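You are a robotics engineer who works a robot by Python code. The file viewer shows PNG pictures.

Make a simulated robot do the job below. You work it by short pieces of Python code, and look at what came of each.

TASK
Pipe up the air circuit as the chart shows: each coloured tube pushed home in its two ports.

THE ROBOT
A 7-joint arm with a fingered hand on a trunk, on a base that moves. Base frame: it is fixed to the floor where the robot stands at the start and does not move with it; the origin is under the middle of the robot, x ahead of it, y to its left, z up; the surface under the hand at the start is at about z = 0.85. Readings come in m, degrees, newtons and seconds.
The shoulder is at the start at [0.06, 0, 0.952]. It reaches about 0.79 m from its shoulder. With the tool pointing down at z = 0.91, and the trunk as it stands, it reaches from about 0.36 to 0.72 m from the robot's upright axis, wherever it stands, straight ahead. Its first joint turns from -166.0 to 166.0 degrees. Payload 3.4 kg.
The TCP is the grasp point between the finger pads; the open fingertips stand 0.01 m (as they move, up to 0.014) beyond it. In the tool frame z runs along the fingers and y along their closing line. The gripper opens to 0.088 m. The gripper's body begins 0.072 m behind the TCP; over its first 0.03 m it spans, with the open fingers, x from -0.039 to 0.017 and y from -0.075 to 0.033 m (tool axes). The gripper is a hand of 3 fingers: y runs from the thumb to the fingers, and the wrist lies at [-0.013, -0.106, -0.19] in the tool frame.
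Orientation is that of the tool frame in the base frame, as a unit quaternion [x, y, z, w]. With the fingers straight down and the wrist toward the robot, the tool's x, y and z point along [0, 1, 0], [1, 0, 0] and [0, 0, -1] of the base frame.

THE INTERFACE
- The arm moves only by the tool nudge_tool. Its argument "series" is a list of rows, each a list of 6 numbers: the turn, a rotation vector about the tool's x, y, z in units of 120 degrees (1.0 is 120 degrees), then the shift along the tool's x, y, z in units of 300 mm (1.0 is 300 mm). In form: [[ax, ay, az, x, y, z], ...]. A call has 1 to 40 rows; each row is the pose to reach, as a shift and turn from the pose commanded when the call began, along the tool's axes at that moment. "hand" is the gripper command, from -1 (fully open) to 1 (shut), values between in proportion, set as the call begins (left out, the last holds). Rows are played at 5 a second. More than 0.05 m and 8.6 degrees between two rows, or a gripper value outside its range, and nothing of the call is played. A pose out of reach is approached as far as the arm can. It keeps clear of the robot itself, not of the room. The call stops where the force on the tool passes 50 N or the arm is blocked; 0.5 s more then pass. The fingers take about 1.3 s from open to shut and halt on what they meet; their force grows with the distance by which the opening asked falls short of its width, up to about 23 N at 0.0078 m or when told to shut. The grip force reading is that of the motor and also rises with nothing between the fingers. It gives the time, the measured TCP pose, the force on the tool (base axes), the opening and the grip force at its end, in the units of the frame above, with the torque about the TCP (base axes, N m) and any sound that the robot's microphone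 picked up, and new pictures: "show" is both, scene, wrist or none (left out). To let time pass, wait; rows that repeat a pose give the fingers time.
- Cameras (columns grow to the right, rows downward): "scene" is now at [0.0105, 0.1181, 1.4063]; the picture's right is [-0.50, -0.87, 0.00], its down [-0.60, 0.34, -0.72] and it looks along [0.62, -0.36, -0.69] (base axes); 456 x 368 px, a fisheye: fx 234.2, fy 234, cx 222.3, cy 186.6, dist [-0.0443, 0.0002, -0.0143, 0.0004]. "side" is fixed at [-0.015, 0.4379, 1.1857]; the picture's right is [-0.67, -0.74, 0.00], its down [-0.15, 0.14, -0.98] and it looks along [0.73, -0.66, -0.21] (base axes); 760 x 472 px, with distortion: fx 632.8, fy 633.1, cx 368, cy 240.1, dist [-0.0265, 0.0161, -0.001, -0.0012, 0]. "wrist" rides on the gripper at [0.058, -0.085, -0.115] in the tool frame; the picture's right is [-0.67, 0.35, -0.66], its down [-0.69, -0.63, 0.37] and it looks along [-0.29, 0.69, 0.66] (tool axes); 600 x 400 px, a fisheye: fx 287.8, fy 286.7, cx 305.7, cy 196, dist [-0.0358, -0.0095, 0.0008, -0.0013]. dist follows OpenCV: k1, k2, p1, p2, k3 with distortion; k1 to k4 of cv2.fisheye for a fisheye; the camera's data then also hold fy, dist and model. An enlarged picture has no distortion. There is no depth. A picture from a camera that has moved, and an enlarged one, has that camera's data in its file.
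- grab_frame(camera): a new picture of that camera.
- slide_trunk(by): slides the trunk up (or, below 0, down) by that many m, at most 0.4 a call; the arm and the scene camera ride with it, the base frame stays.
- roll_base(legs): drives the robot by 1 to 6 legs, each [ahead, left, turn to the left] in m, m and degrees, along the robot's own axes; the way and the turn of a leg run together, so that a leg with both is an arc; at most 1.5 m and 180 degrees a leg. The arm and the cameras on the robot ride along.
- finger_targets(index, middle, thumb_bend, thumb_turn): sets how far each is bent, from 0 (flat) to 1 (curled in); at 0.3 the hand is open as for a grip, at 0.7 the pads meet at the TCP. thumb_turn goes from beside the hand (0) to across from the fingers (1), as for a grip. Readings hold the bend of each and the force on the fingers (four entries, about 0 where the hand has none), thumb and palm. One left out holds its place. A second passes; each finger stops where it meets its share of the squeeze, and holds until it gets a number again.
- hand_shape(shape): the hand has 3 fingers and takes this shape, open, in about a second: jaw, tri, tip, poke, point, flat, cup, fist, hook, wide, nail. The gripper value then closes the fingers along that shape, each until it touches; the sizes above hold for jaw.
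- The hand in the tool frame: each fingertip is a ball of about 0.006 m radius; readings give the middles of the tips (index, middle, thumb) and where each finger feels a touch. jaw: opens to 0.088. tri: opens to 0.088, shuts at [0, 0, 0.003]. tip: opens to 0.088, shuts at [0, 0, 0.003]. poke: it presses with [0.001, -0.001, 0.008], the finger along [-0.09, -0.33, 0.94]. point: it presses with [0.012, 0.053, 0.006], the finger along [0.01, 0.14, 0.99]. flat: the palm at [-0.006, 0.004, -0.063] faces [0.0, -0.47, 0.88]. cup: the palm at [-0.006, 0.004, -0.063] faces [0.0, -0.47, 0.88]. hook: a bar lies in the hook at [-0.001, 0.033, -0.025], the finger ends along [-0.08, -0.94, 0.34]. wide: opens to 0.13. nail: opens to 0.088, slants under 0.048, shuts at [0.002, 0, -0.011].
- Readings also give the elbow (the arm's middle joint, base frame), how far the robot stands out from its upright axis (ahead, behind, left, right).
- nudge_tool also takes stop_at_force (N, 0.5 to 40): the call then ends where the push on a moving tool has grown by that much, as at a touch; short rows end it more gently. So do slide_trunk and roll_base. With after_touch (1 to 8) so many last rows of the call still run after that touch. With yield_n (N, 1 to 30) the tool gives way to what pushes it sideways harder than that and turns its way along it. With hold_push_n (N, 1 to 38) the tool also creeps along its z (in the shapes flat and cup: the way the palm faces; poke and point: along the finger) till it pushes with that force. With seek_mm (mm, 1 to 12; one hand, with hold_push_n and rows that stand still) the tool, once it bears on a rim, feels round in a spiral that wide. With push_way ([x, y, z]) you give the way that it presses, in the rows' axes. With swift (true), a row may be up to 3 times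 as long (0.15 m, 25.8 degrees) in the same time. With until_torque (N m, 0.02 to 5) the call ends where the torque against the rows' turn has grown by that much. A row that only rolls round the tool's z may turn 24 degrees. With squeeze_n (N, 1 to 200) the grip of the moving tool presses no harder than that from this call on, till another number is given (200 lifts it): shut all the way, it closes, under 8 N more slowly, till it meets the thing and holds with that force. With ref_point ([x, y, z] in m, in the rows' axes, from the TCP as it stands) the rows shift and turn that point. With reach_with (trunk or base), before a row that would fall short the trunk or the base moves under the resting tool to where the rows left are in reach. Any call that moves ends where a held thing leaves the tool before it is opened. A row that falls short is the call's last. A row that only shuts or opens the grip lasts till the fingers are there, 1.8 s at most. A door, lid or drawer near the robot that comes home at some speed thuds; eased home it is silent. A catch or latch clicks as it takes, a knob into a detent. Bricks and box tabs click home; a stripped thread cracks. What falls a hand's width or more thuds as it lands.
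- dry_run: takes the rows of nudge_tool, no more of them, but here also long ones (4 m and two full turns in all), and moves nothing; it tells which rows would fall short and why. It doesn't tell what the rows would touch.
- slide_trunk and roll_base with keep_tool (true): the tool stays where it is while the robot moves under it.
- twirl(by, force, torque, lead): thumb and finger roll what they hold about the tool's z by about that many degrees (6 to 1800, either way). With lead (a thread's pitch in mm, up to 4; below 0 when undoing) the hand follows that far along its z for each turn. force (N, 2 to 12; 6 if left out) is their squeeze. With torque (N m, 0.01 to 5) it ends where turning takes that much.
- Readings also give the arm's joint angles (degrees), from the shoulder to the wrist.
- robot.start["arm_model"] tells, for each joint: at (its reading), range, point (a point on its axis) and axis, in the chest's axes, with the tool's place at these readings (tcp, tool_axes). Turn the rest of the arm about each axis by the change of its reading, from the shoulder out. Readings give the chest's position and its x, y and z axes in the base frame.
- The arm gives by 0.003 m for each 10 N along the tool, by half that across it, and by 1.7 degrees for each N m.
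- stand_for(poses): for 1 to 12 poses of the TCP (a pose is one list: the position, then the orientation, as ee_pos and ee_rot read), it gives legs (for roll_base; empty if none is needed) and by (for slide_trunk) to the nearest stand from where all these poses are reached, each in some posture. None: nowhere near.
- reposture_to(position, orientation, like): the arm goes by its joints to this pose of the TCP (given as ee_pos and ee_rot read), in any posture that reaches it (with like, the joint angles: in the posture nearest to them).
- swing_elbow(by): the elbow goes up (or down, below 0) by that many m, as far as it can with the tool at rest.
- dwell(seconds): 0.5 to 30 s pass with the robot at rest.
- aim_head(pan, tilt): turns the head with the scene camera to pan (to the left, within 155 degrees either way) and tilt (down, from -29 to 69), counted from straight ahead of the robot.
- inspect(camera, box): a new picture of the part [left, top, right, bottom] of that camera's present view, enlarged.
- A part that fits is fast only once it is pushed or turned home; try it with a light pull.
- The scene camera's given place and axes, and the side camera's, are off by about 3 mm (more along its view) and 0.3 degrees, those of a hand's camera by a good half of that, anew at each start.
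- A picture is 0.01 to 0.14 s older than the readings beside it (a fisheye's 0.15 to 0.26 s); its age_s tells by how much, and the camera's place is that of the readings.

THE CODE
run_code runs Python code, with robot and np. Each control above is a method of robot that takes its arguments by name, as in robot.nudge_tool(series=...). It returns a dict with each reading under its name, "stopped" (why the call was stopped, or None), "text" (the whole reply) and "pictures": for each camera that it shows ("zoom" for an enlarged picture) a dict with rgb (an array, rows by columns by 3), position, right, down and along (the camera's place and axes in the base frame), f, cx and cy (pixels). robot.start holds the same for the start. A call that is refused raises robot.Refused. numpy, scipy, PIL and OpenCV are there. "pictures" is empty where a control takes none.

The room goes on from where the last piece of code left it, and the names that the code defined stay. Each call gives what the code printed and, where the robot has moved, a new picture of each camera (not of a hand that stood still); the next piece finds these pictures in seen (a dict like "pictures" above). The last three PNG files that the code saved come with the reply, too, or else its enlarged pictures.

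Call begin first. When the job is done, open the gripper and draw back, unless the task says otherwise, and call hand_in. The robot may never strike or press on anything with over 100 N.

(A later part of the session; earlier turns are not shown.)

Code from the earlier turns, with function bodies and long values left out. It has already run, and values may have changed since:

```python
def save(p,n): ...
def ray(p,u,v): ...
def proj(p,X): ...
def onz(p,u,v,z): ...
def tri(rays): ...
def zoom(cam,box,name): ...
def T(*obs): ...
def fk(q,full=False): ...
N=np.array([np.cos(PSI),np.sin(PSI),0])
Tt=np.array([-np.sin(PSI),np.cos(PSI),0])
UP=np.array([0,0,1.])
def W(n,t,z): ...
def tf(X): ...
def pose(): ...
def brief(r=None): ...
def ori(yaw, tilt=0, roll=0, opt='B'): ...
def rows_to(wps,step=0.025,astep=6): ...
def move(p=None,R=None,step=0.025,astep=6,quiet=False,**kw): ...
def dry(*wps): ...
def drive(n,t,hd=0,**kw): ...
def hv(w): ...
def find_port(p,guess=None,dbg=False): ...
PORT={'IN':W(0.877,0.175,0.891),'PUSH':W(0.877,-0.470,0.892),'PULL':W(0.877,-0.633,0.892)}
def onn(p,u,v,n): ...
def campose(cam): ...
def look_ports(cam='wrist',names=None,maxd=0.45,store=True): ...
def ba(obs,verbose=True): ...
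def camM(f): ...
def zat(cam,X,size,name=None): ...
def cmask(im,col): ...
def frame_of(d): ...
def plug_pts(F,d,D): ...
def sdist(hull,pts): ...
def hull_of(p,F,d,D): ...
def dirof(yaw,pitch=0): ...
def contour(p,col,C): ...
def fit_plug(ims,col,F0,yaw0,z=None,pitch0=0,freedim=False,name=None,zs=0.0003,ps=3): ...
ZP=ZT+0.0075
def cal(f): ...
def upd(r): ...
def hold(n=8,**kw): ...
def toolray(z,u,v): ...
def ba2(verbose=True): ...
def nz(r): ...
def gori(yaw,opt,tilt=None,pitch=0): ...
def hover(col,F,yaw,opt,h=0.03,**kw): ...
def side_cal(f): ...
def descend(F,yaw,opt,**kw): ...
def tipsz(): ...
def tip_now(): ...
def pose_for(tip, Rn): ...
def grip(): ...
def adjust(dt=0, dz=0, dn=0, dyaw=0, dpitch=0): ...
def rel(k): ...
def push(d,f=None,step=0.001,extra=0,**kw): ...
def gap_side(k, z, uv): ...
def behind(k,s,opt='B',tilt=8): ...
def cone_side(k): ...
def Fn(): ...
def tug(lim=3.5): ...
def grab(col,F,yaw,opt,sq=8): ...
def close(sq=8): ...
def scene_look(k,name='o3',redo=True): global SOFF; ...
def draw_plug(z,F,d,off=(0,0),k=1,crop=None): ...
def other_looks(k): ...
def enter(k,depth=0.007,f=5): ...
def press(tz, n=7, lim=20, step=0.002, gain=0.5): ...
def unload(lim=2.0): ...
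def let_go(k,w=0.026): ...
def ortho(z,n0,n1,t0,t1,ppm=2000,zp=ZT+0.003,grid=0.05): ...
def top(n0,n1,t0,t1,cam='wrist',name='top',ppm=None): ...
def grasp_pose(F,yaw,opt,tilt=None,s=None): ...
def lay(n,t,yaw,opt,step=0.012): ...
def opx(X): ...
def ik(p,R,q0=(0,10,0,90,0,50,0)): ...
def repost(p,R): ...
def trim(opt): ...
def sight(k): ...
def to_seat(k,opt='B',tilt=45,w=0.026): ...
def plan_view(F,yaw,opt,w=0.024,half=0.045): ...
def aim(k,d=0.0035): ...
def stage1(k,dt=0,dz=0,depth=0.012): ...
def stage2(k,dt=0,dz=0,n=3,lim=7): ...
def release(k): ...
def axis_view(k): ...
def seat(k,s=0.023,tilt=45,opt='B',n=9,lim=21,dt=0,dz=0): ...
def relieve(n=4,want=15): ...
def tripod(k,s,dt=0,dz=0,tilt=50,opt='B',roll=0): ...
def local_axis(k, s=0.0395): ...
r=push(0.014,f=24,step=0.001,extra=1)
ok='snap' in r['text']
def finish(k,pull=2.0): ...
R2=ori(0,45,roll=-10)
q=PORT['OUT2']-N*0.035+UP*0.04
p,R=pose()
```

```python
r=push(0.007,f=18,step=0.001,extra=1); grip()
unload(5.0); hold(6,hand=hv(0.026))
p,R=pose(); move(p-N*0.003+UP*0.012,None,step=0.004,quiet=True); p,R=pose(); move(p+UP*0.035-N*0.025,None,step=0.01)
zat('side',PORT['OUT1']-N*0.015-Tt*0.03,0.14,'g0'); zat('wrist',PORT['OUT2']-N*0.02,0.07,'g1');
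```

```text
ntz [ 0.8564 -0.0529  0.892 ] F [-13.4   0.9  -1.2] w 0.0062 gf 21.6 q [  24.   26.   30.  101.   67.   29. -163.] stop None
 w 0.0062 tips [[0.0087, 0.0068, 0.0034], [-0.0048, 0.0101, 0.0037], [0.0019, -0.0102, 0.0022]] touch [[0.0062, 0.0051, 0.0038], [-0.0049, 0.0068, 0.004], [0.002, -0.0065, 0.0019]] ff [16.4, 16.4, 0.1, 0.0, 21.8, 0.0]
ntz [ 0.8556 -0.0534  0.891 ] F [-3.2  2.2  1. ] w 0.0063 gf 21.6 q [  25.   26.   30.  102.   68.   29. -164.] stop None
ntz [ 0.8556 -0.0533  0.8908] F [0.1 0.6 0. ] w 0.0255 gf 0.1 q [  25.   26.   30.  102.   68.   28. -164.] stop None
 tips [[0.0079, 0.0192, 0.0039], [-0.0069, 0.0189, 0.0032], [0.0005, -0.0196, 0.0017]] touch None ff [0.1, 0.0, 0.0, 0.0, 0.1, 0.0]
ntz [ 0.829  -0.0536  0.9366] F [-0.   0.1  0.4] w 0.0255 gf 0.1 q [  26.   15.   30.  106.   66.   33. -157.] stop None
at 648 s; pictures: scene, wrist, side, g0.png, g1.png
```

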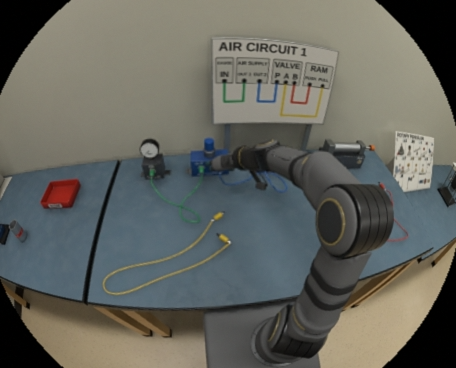

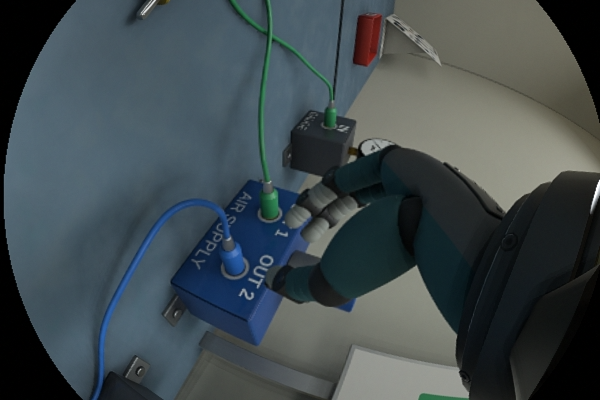

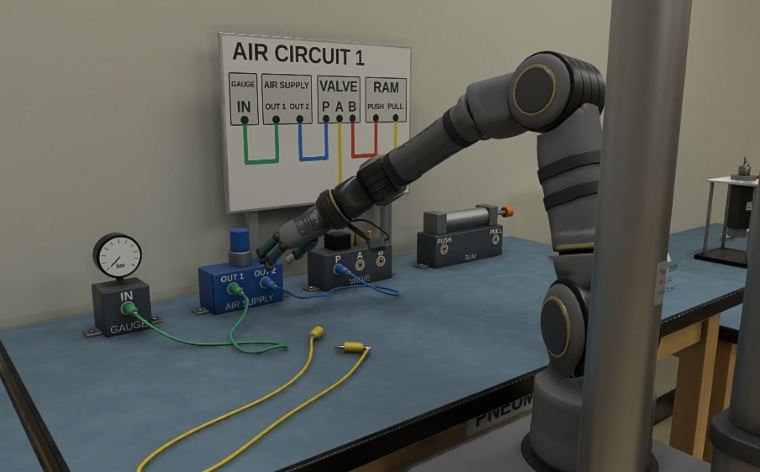

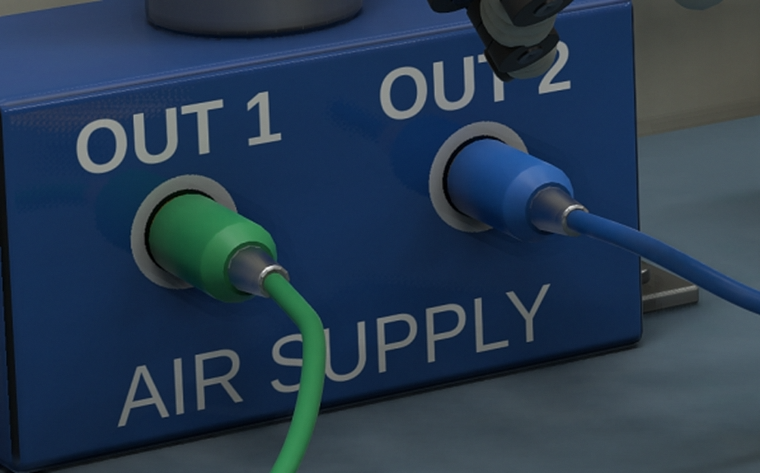

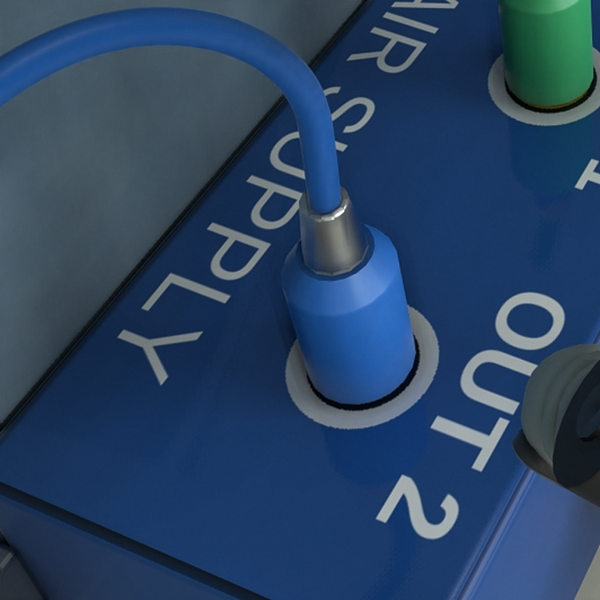

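```python
move(W(0.76,-0.10,0.99),ori(-30,10)); upd(robot.hand_shape(shape='jaw')); hold(3,hand=hv(0.029))
drive(0.20,-0.20); drive(0.17,-0.41); brief()
z=side_cal(zat('side',W(0.58,-0.46,ZP),0.12,'g2'))
F,yaw=W(0.586,-0.451,ZP),55
p,R=grasp_pose(F,yaw,'B'); print(dry((p+UP*0.07,R),(p,R)))
move(p+UP*0.07,R)
F,yaw=hover('red',F,yaw,'B')
```

```text
ntz [ 0.7581 -0.0998  0.9905] F [-0.4  0.4 -0.2] w 0.0255 gf 0.1 q [ 20.   7.  18.  95.  32.  57. -78.] stop None
ntz [ 0.7582 -0.0998  0.9905] F [-0.2  0.4  0. ] w 0.0292 gf 0.1 q [ 20.   7.  18.  95.  32.  57. -78.] stop None
 tips [[0.0053, 0.0204, 0.003], [-0.0085, 0.0196, 0.0029], [0.0003, -0.0208, 0.0015]] touch None ff [0.0, 0.0, 0.0, 0.0, 0.0, 0.0]
base [ 0.2027 -0.1968] -5.1 None
base [ 0.1745 -0.41  ] -5.0 None
ntz [ 0.6726 -0.3504  0.9904] F [ 0.4 -0.2 -1.2] w 0.0292 gf 0.0 q [ 20.   7.  18.  95.  32.  57. -78.] stop None
every row is in reach
fingertips at the last pose, as now bent (base frame): [[0.517, -0.5, 0.859], [0.526, -0.49, 0.86], [0.552, -0.523, 0.858]]
ntz [ 0.5774 -0.4628  0.9318] F [-0.5  0.4  0.5] w 0.0292 gf 0.0 q [  30.   28.   20.   79.   12.  109. -156.] stop None
ntz [ 0.5813 -0.4565  0.8904] F [ 0.3 -0.6 -0.7] w 0.0292 gf 0.1 q [  30.   31.   20.   83.   11.  103. -157.] stop None
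F [ 0.5814 -0.4477  0.8569] yaw 62.5 pitch 0.0 cost 5.1
at 661 s; pictures: scene, wrist, side, g2.png, hv.png
```

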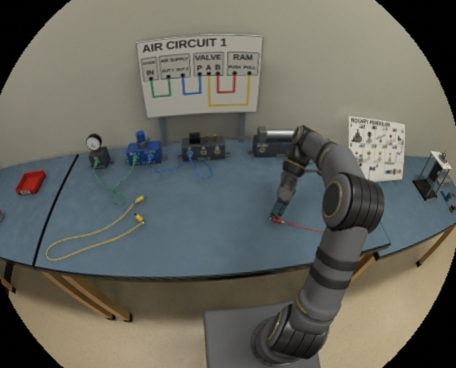

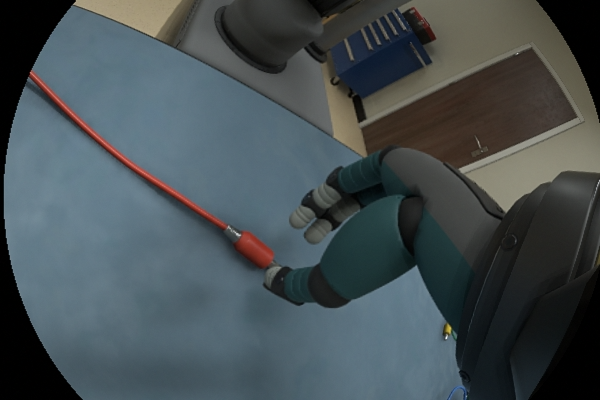

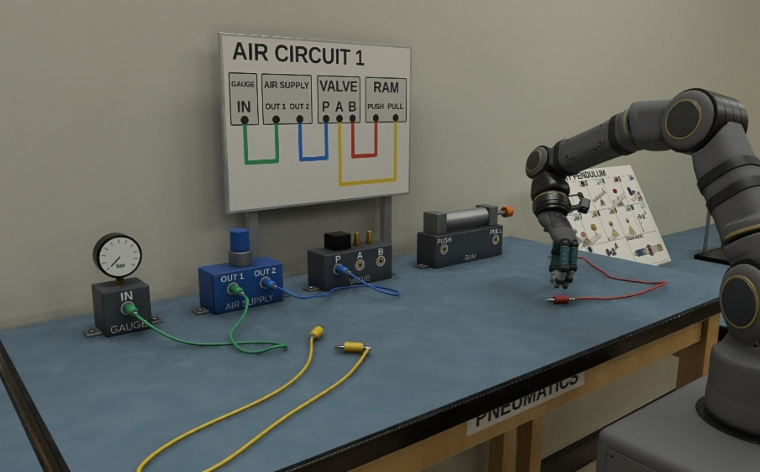

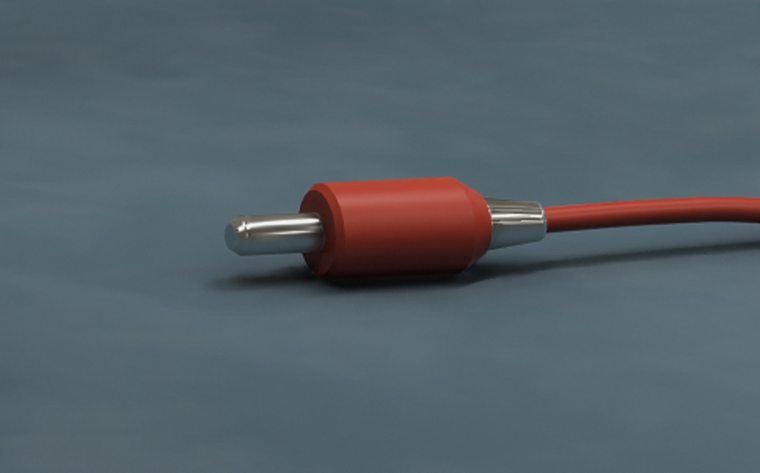

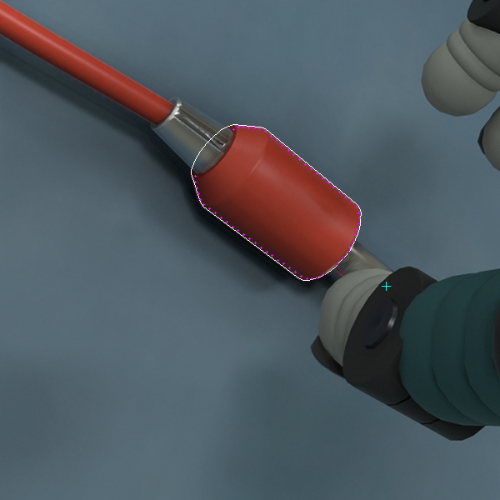

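```python
Ft=grab('red',F,yaw,'B'); trim('B'); close()
p,R=pose(); move(p+UP*0.025,None,step=0.008); grip()
move(W(0.66,-0.34,0.92),gori(5,'B'),step=0.015,astep=7)
drive(0.258,-0.41); brief(); grip()
move(W(0.80,-0.28,0.915),gori(0,'B'),step=0.015); sight('B')
p,R=pose_for(PORT['B']-N*0.006,gori(0,'B')); print(dry((p+N*0.018,R)))
move(p,R,step=0.010); grip(); rel('B')
scene_look('B'); other_looks('B')
```

```text
ntz [ 0.5758 -0.4601  0.8614] F [0.3 0.  1.2] w 0.0296 gf 0.0 q [  29.   33.   21.   85.    6.  100. -163.] stop stopped in row 12: the force on the tool changed by as much as was asked; the commanded pose now lies on the row's line, as far along as the tool got
 tips [[0.0053, 0.0204, 0.003], [-0.0085, 0.0196, 0.0029], [0.0003, -0.0208, 0.0015]] touch [None, None, [0.0028, -0.0241, 0.01]] ff [0.1, 0.0, 0.0, 0.0, 1.2, 0.0]
F [ 0.5797 -0.4468  0.8571] yaw 62.0 pitch -0.0 cost 4.9 
 F in tool [-0.0131  0.0024  0.0058] yaw 62.04246604477321
ntz [ 0.5754 -0.4604  0.8611] F [ 0.7 -0.4  3.7] w 0.0103 gf 8.2 q [  29.   33.   21.   85.    6.  100. -163.] stop None
 tips [[0.0043, 0.0098, 0.0025], [-0.0094, 0.0086, 0.0032], [0.0007, -0.013, 0.0019]] touch [[0.0059, 0.0064, 0.0042], [-0.0093, 0.0048, 0.0039], [0.0009, -0.0111, 0.0045]] ff [3.8, 3.3, 0.0, 0.0, 10.0, 0.0]
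 G [-0.0131 -0.002   0.0058] [-0.9948 -0.0108  0.1009]
ntz [ 0.5742 -0.4598  0.8869] F [ 0.8 -0.3  0. ] w 0.0094 gf 8.2 q [  29.   32.   21.   83.    7.  104. -162.] stop None
 w 0.0094 tips [[0.0043, 0.0098, 0.0025], [-0.0094, 0.0086, 0.0032], [0.0007, -0.013, 0.0019]] touch [[0.0053, 0.0057, 0.0031], [-0.0087, 0.0046, 0.0041], [-0.0003, -0.0086, 0.0033]] ff [4.5, 3.0, 0.0, 0.0, 7.4, 0.0]
ntz [ 0.6633 -0.3384  0.9181] F [-0.   0.3 -0.4] w 0.0092 gf 7.9 q [  21.   24.   20.   86.   34.   74. -110.] stop None
base [ 0.2539 -0.4098] -5.2 None
ntz [ 0.7474 -0.3403  0.9181] F [ 0.7 -0.   0. ] w 0.0092 gf 8.5 q [  21.   24.   20.   87.   34.   74. -110.] stop None
 w 0.0092 tips [[0.0043, 0.0098, 0.0025], [-0.0095, 0.0088, 0.0046], [0.0007, -0.013, 0.0019]] touch [[0.0046, 0.0065, 0.0029], [-0.0081, 0.0047, 0.0049], [-0.0002, -0.0087, 0.0029]] ff [4.3, 2.9, 0.0, 0.0, 7.2, 0.0]
ntz [ 0.8012 -0.2789  0.914 ] F [ 0.1 -0.3 -0.6] w 0.0092 gf 8.1 q [ 11.  34.  20.  72.  30.  68. -97.] stop None
 sight B [ 0.   0.4 -0.5]
every row is in reach
fingertips at the last pose, as now bent (base frame): [[0.829, -0.365, 0.892], [0.843, -0.367, 0.892], [0.833, -0.388, 0.892]]
ntz [ 0.8445 -0.3024  0.8962] F [-0.6 -0.1 -0.1] w 0.0091 gf 7.5 q [ 10.  48.  18.  54.  28.  75. -97.] stop None
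 w 0.0091 tips [[0.0043, 0.0098, 0.0025], [-0.0095, 0.0088, 0.0046], [0.0007, -0.013, 0.0019]] touch [[0.0055, 0.0061, 0.0019], [-0.0082, 0.0051, 0.0052], [0.0, -0.0091, 0.0035]] ff [4.3, 2.9, 0.0, 0.1, 7.2, 0.0]
 tip-port mm [-7.1 -0.2  2.4] axis [ 1.     -0.0007  0.0024]
 SOFF [ 3.5088 -7.8352]
 model tip px [228. 176.] cone end px [264. 464.] per mm t [-8.6  0.5] z [-0.1 -6.6]
at 678 s; pictures: scene, wrist, side, o3.png, o1.png, o2.png
```

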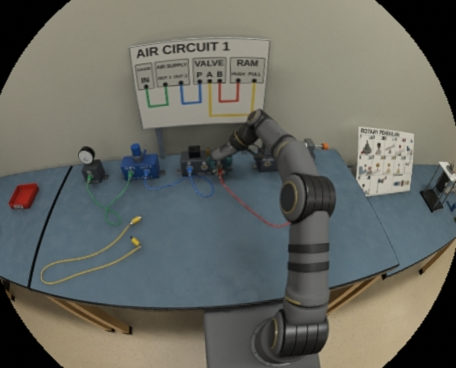

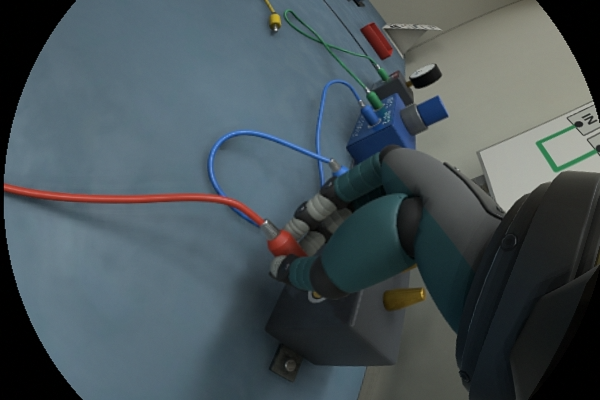

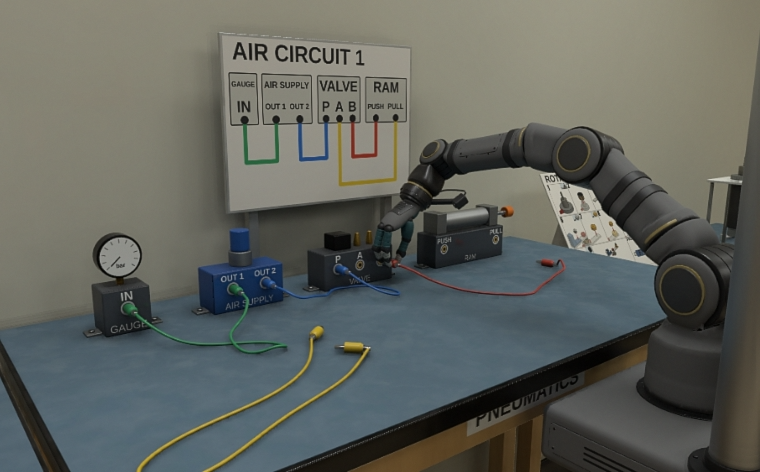

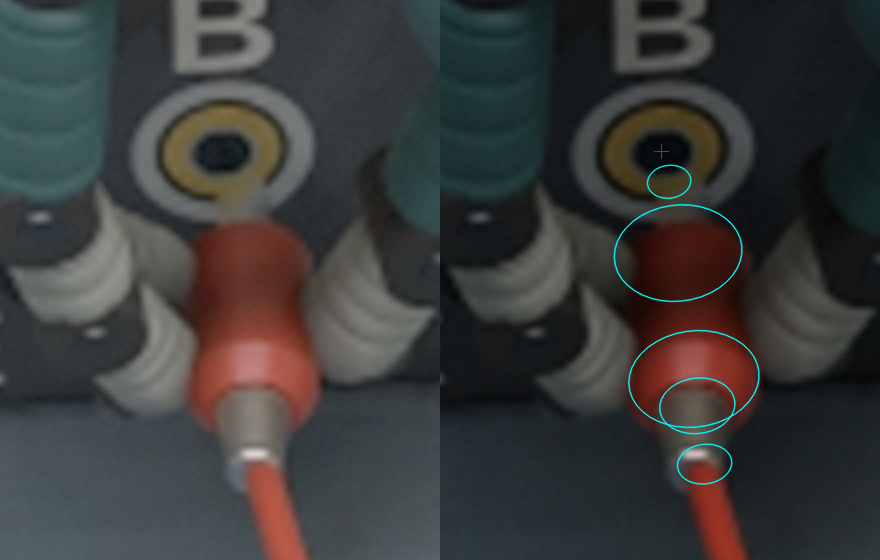

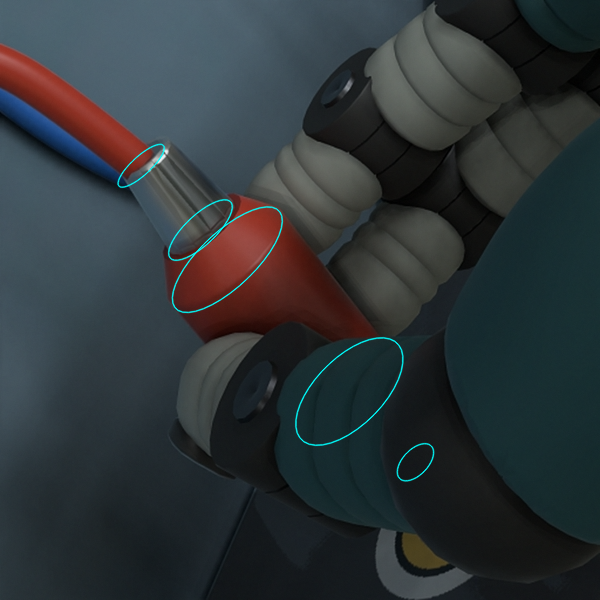

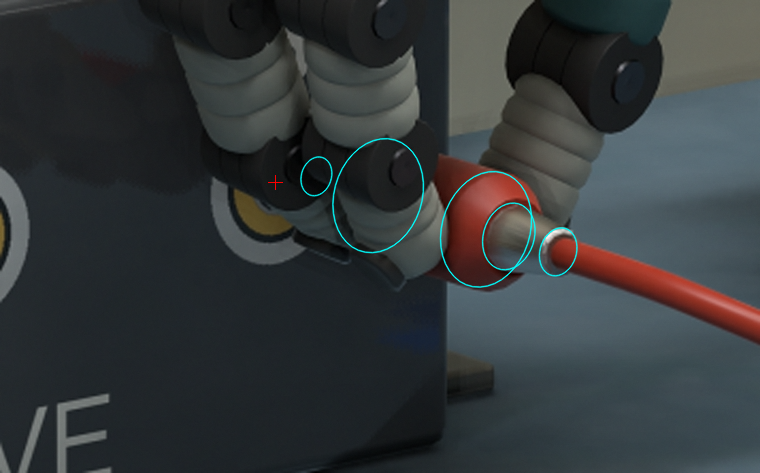

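```python
adjust(dt=-1.5,dz=-1.3,dyaw=-3.3,dpitch=-1.2)
aim('B')
scene_look('B',redo=False)
other_looks('B')
brief()
```

```text
ntz [ 0.8466 -0.3023  0.893 ] F [-0.4 -0.2 -0.1] w 0.0091 gf 8.0 q [  9.  50.  19.  50.  27.  77. -99.] stop None
 tip-port mm [-4.8 -0.  -1.6] axis [ 1.     -0.0006 -0.0011]
 model tip px [225. 190.] cone end px [261. 476.] per mm t [-8.6  0.5] z [-0.1 -6.6]
ntz [ 0.8466 -0.3023  0.893 ] F [-0.4 -0.2 -0.1] w 0.0091 gf 8.0 q [  9.  50.  19.  50.  27.  77. -99.] stop None
at 679 s; pictures: scene, wrist, side, o3.png, o1.png, o2.png
```

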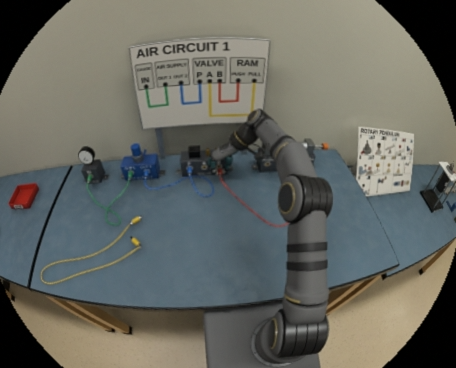

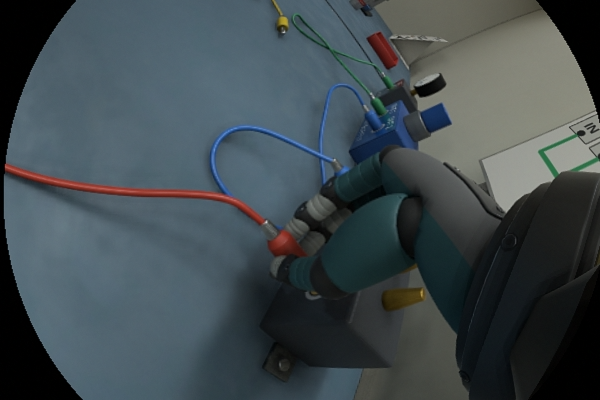

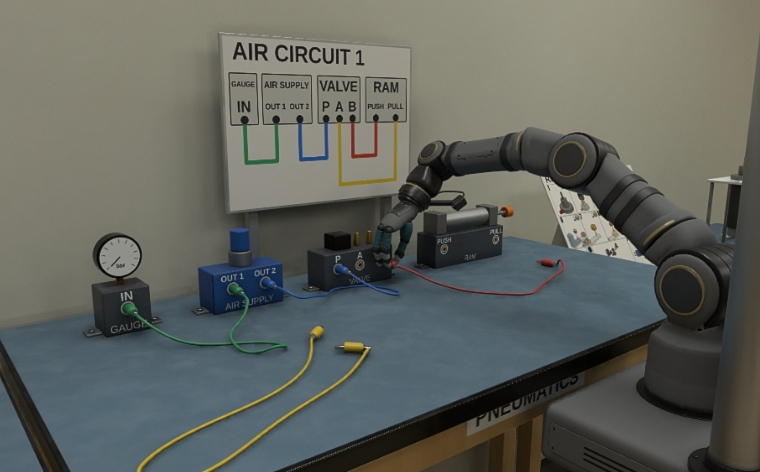

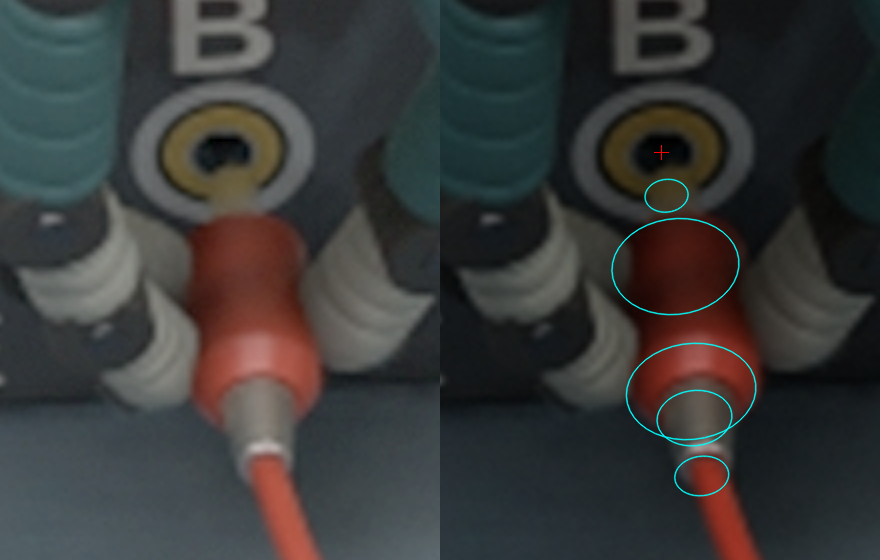

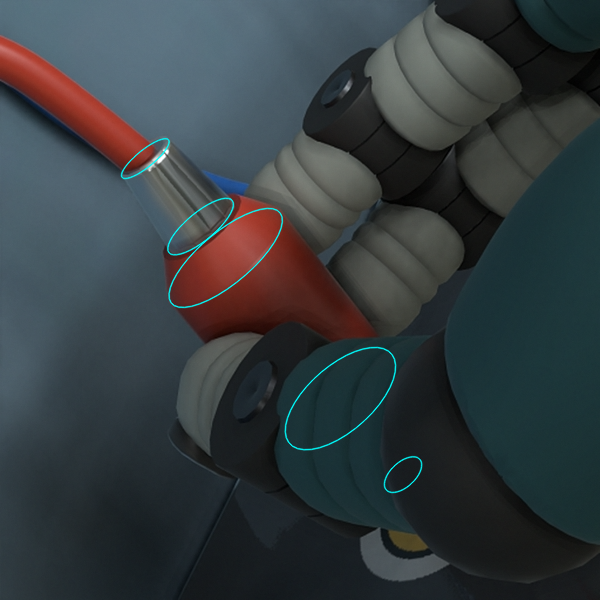

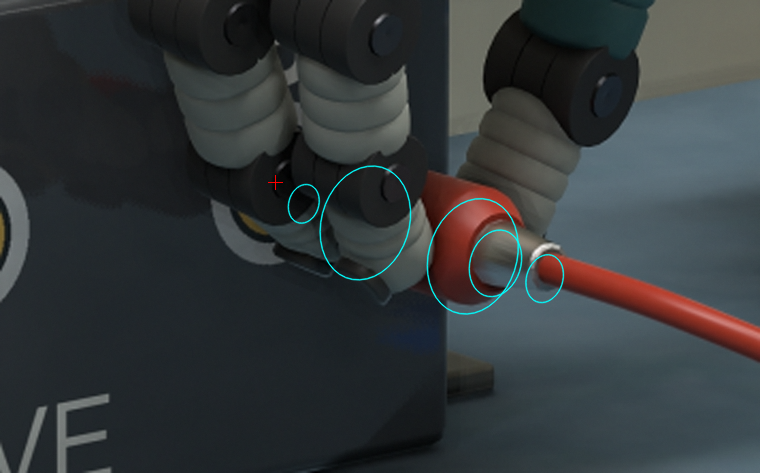

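```python
adjust(dt=-1.0,dz=0.7,dyaw=-0.6,dpitch=-0.8)
aim('B')
scene_look('B',redo=False)
import inspect as _i
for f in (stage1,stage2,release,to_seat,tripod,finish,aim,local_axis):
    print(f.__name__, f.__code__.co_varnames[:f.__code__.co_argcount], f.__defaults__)
```

```text
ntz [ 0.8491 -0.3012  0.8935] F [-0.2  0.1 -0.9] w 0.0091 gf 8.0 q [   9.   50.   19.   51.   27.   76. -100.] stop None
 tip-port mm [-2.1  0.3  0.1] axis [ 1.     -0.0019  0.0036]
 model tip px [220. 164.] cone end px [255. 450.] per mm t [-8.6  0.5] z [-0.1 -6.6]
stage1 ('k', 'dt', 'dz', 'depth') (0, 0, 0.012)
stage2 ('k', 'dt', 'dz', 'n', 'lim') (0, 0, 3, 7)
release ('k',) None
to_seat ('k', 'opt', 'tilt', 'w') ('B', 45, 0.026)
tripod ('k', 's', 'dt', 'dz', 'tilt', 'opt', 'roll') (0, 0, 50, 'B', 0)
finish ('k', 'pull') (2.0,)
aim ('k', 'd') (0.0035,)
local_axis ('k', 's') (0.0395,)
at 680 s; pictures: scene, wrist, side, o3.png
```

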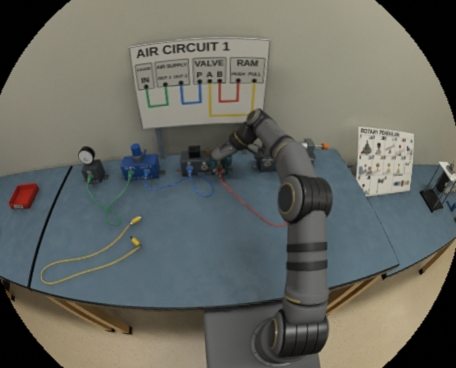

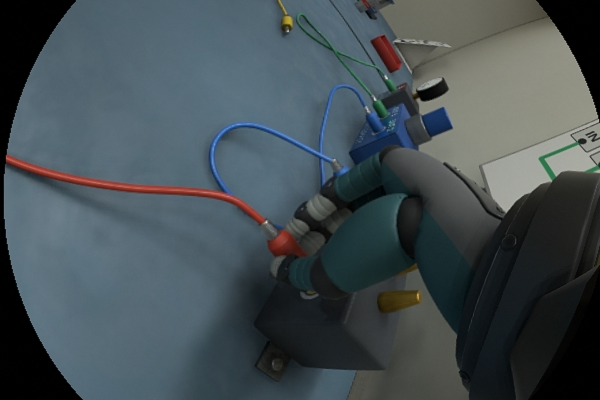

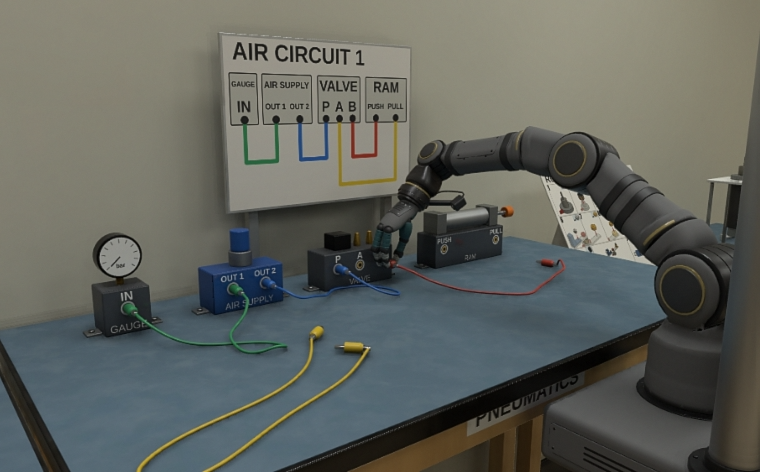

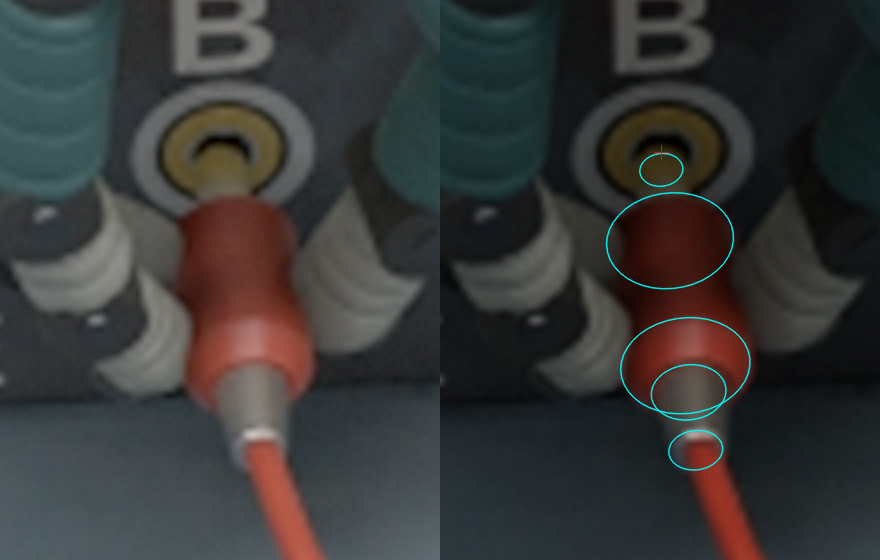

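```python
stage1('B',0,0)
scene_look('B',redo=False)
```

```text
ntz [ 0.8597 -0.3009  0.894 ] F [-4.2  0.3 -1. ] w 0.0104 gf 7.5 q [  8.  54.  18.  43.  26.  79. -99.] stop None
 tip-port mm [8.5 0.6 0.5] axis [ 1.     -0.0018  0.0016]
 w 0.0104 tips [[0.0043, 0.0098, 0.0025], [-0.0104, 0.0075, 0.0029], [0.0012, -0.0128, 0.0016]] touch [[0.0058, 0.0058, 0.0029], [-0.0092, 0.0042, 0.0039], [0.0004, -0.0087, 0.0031]] ff [4.9, 3.0, 0.1, 0.0, 8.0, 0.0]
 model tip px [211. 102.] cone end px [245. 382.] per mm t [-8.5  0.5] z [-0.1 -6.6]
at 683 s; pictures: scene, wrist, side, o3.png
```

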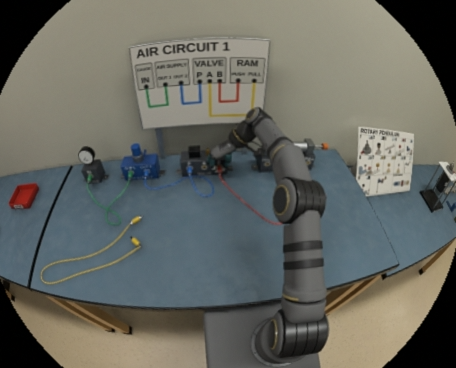

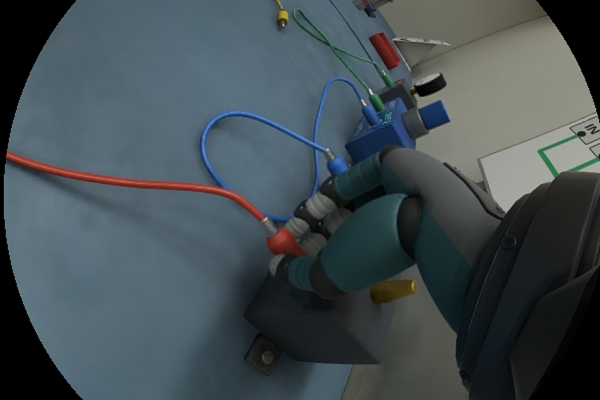

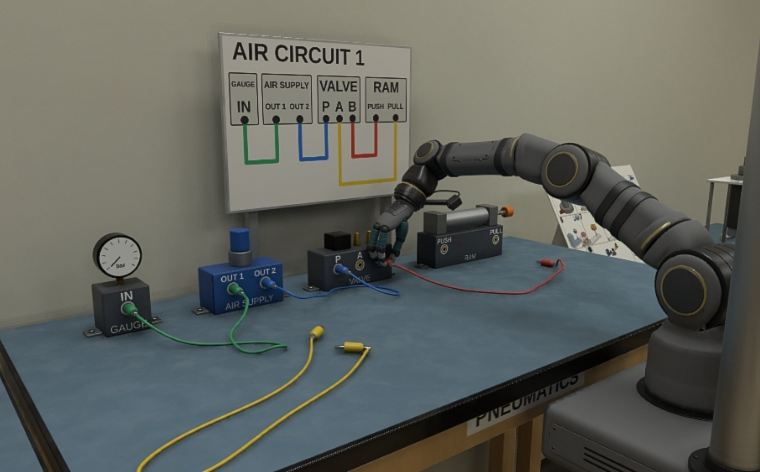

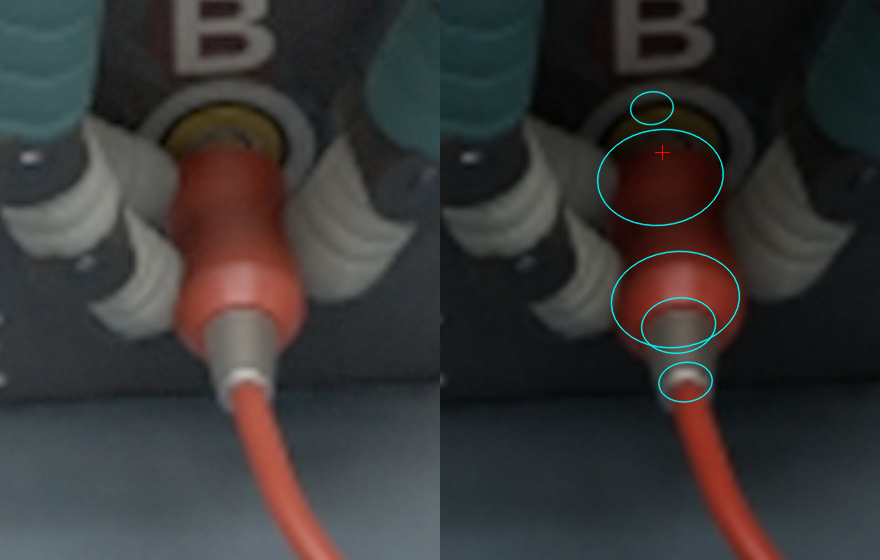

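```python
stage2('B',0,0,n=2)
release('B')
to_seat('B','B')
local_axis('B',0.042)
```

```text
ntz [ 0.8615 -0.3     0.8944] F [-5.6  0.   0.6] w 0.0105 gf 12.4 q [  8.  55.  18.  43.  26.  80. -98.] stop None
ntz [ 0.8615 -0.3017  0.8947] F [-8.  -1.6  0.6] w 0.0105 gf 12.4 q [  7.  56.  18.  41.  26.  80. -98.] stop None
 w 0.0105 tips [[0.0049, 0.0087, 0.0026], [-0.0086, 0.0083, 0.0031], [0.0012, -0.0128, 0.0016]] touch [[0.0046, 0.0065, 0.002], [-0.0083, 0.0046, 0.0048], [0.0013, -0.0085, 0.0027]] ff [6.7, 4.0, 0.0, 0.0, 10.7, 0.0]
ntz [ 0.8613 -0.3011  0.8945] F [-3.4 -0.4  0.3] w 0.0105 gf 12.2 q [  8.  55.  18.  42.  26.  80. -98.] stop None
ntz [ 0.863  -0.3009  0.8948] F [ 0.5 -0.1 -0.4] w 0.0249 gf 0.1 q [  8.  55.  18.  42.  26.  80. -99.] stop None
 tips [[0.0045, 0.0187, 0.003], [-0.0094, 0.0193, 0.0037], [0.0001, -0.0205, 0.0031]] touch None ff [0.1, 0.1, 0.0, 0.1, 0.0, 0.0]
ntz [ 0.835  -0.3009  0.9244] F [-0.3 -0.2  0.6] w 0.0249 gf 0.1 q [ 10.  44.  20.  55.  27.  78. -99.] stop None
ntz [ 0.835  -0.3009  0.9244] F [ 0.   0.8 -0.3] w 0.0261 gf 0.0 q [ 10.  44.  20.  55.  27.  78. -99.] stop None
 tips [[0.0071, 0.0184, 0.0028], [-0.0075, 0.0177, 0.0029], [-0.0002, -0.0177, 0.0024]] touch None ff [0.1, 0.0, 0.0, 0.0, 0.0, 0.1]
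every row is in reach
fingertips at the last pose, as now bent (base frame): [[0.829, -0.358, 0.884], [0.839, -0.359, 0.894], [0.831, -0.394, 0.889]]
ntz [ 0.8401 -0.3044  0.9261] F [-1.2  0.6 -0.6] w 0.0262 gf 0.0 q [  30.   21.   35.  101.   55.   32. -146.] stop None
 wrist px per mm t [ 4.3 -5.7] z [7.3 2.1] n [1.4 5.6] axis px [307. 186.]
 side px per mm t [-6.2  1.2] z [ 0.1 -7.8] n [-5.1 -1.6] axis px [485. 247.]
at 695 s; pictures: scene, wrist, side, g1.png, g2.png
```

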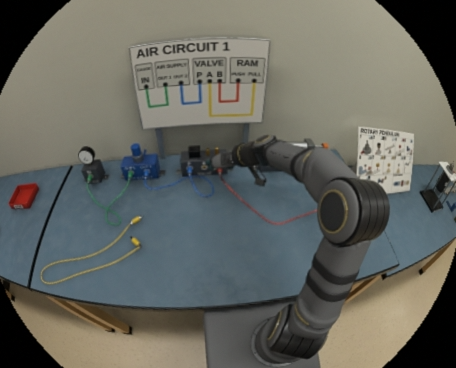

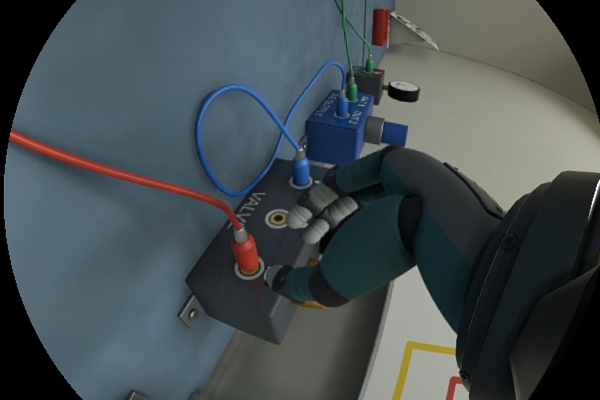

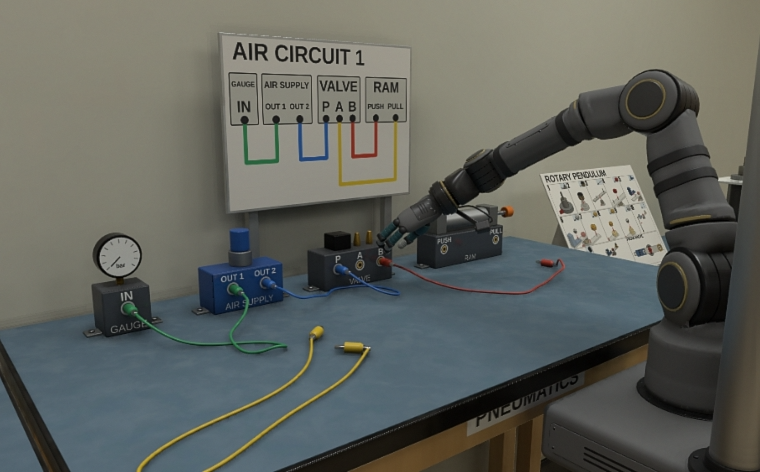

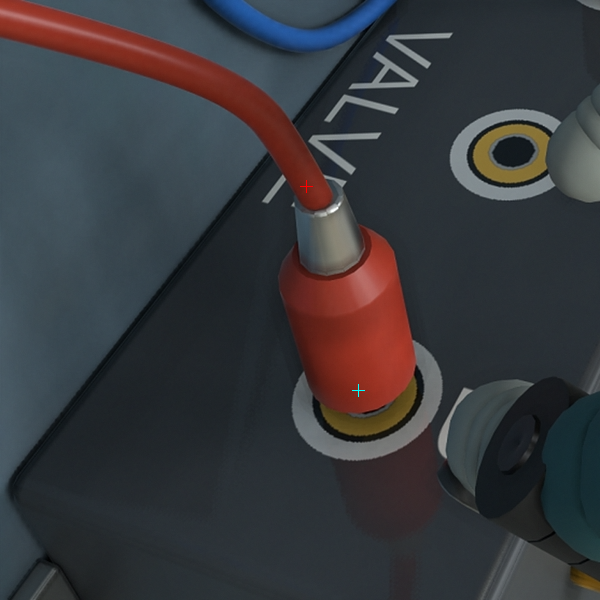

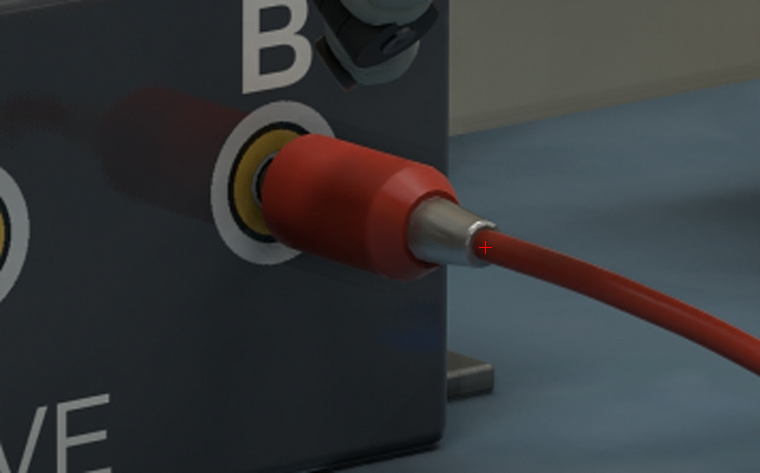

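```python
tripod('B',0.0255,0,0.7,tilt=48,opt='B')
r=hold(8,hand=1,squeeze_n=22); brief(); grip()
local_axis('B',0.041)
```

```text
ntz [ 0.8497 -0.3033  0.8936] F [-0.5  0.1  0.4] w 0.0262 gf 0.1 q [  32.   27.   39.  103.   62.   26. -160.] stop None
ntz [ 0.8528 -0.3045  0.8919] F [-0.6  0.7 -0.3] w 0.0262 gf 0.0 q [  32.   28.   39.  102.   62.   26. -161.] stop None
ntz [ 0.8508 -0.3042  0.8917] F [-2.6  3.3  0. ] w 0.0079 gf 21.3 q [  32.   28.   40.  103.   62.   25. -161.] stop None
 tips [[0.008, 0.0082, 0.0033], [-0.0083, 0.0104, 0.0031], [-0.0004, -0.011, 0.0021]] touch [[0.0048, 0.0062, 0.0032], [-0.0052, 0.0065, 0.0059], [0.0002, -0.0064, 0.0016]] ff [8.6, 13.1, 0.0, 0.0, 18.3, 0.1]
ntz [ 0.8508 -0.3042  0.8917] F [-2.6  3.3  0. ] w 0.0079 gf 21.3 q [  32.   28.   40.  103.   62.   25. -161.] stop None
 w 0.0079 tips [[0.008, 0.0082, 0.0033], [-0.0083, 0.0104, 0.0031], [-0.0004, -0.011, 0.0021]] touch [[0.0048, 0.0062, 0.0032], [-0.0052, 0.0065, 0.0059], [0.0002, -0.0064, 0.0016]] ff [8.6, 13.1, 0.0, 0.0, 18.3, 0.1]
 wrist px per mm t [ 3.3 -6. ] z [7.9 2.5] n [-0.1  5.6] axis px [310. 197.]
 side px per mm t [-6.2  1.2] z [ 0.1 -7.8] n [-5.1 -1.6] axis px [480. 246.]
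at 701 s; pictures: scene, wrist, side, g1.png, g2.png
```

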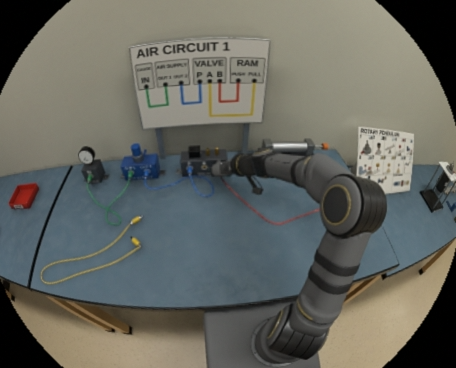

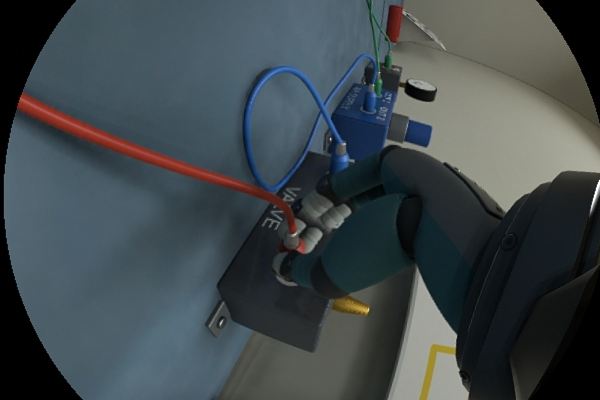

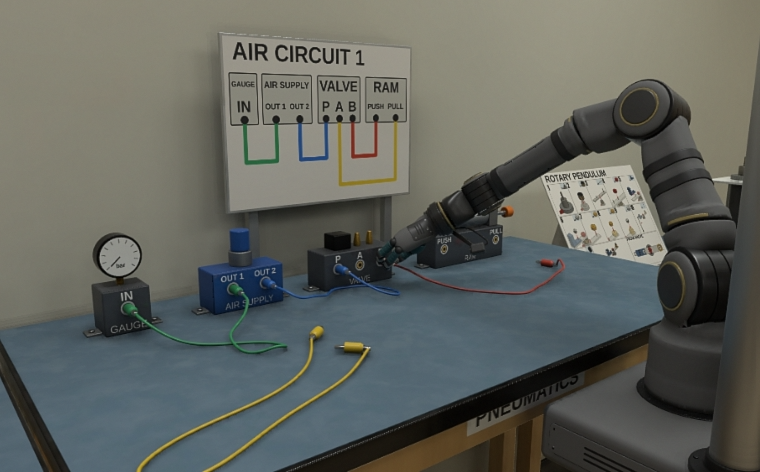

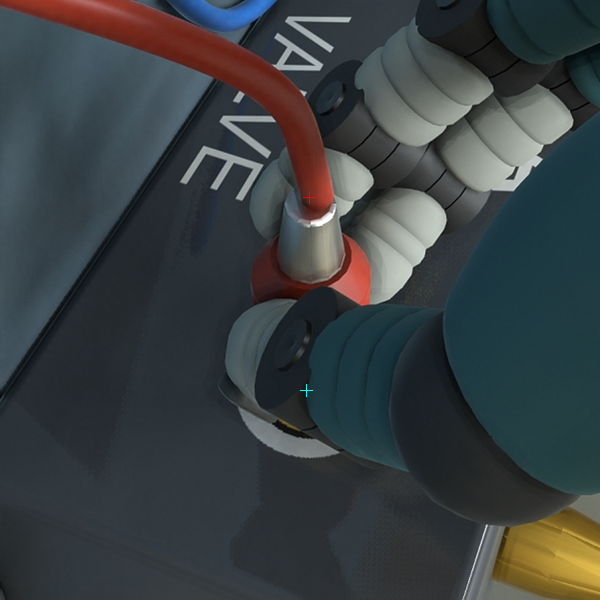

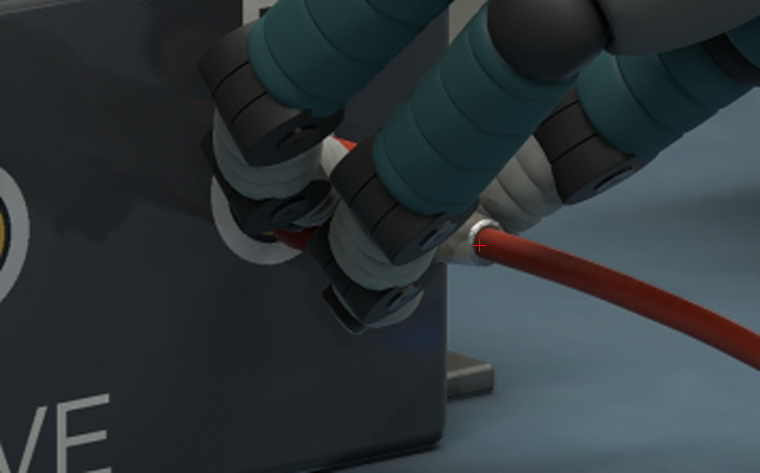

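```python
r=push(Tt*0.0008,f=6,step=0.001,extra=2); brief()
r=push(0.015,f=24,step=0.001,extra=1); brief(); print('snap' in r['text']); print(r['text'][-600:])
```

```text
ntz [ 0.8515 -0.3031  0.8912] F [-2.   2.2 -0.6] w 0.008 gf 22.1 q [  32.   28.   40.  103.   62.   25. -161.] stop None
ntz [ 0.8515 -0.3031  0.8912] F [-2.   2.2 -0.6] w 0.008 gf 22.1 q [  32.   28.   40.  103.   62.   25. -161.] stop None
ntz [ 0.8585 -0.302   0.8935] F [-20.1  -0.5   0.7] w 0.0089 gf 22.2 q [  30.   29.   38.  100.   59.   26. -158.] stop None
ntz [ 0.8585 -0.302   0.8935] F [-20.1  -0.5   0.7] w 0.0089 gf 22.2 q [  30.   29.   38.  100.   59.   26. -158.] stop None
False
64, 0.01, 0.0032], [-0.011, 0.0084, 0.0033], [0.0056, -0.0094, 0.0012]]
touch: [[0.0061, 0.007, 0.0027], [-0.0079, 0.0051, 0.0092], [0.0053, -0.0065, 0.0008]]
joint angles: [29.8, 29.2, 37.5, 99.5, 59.0, 26.0, -157.5]
elbow: [0.4137, -0.5055, 1.1679]
joints allow a turn about the tool's z of: [10.0, -150.0]
trunk travel left (down, up): [-0.424, 0.166]
robot x, y, heading: [0.2179, -0.43, -5.2]
stands out: [0.624, 0.269, 0.262, 0.276]
chest position: [0.2161, -0.4313, 0.9502]
chest axes: [[0.9959, -0.0901, 0.0024], [0.0901, 0.9959, -0.0004], [-0.0024, 0.0007, 1.0]]
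head pan, tilt: [-5.1, 45.1]
at 705 s; pictures: scene, wrist, side
```

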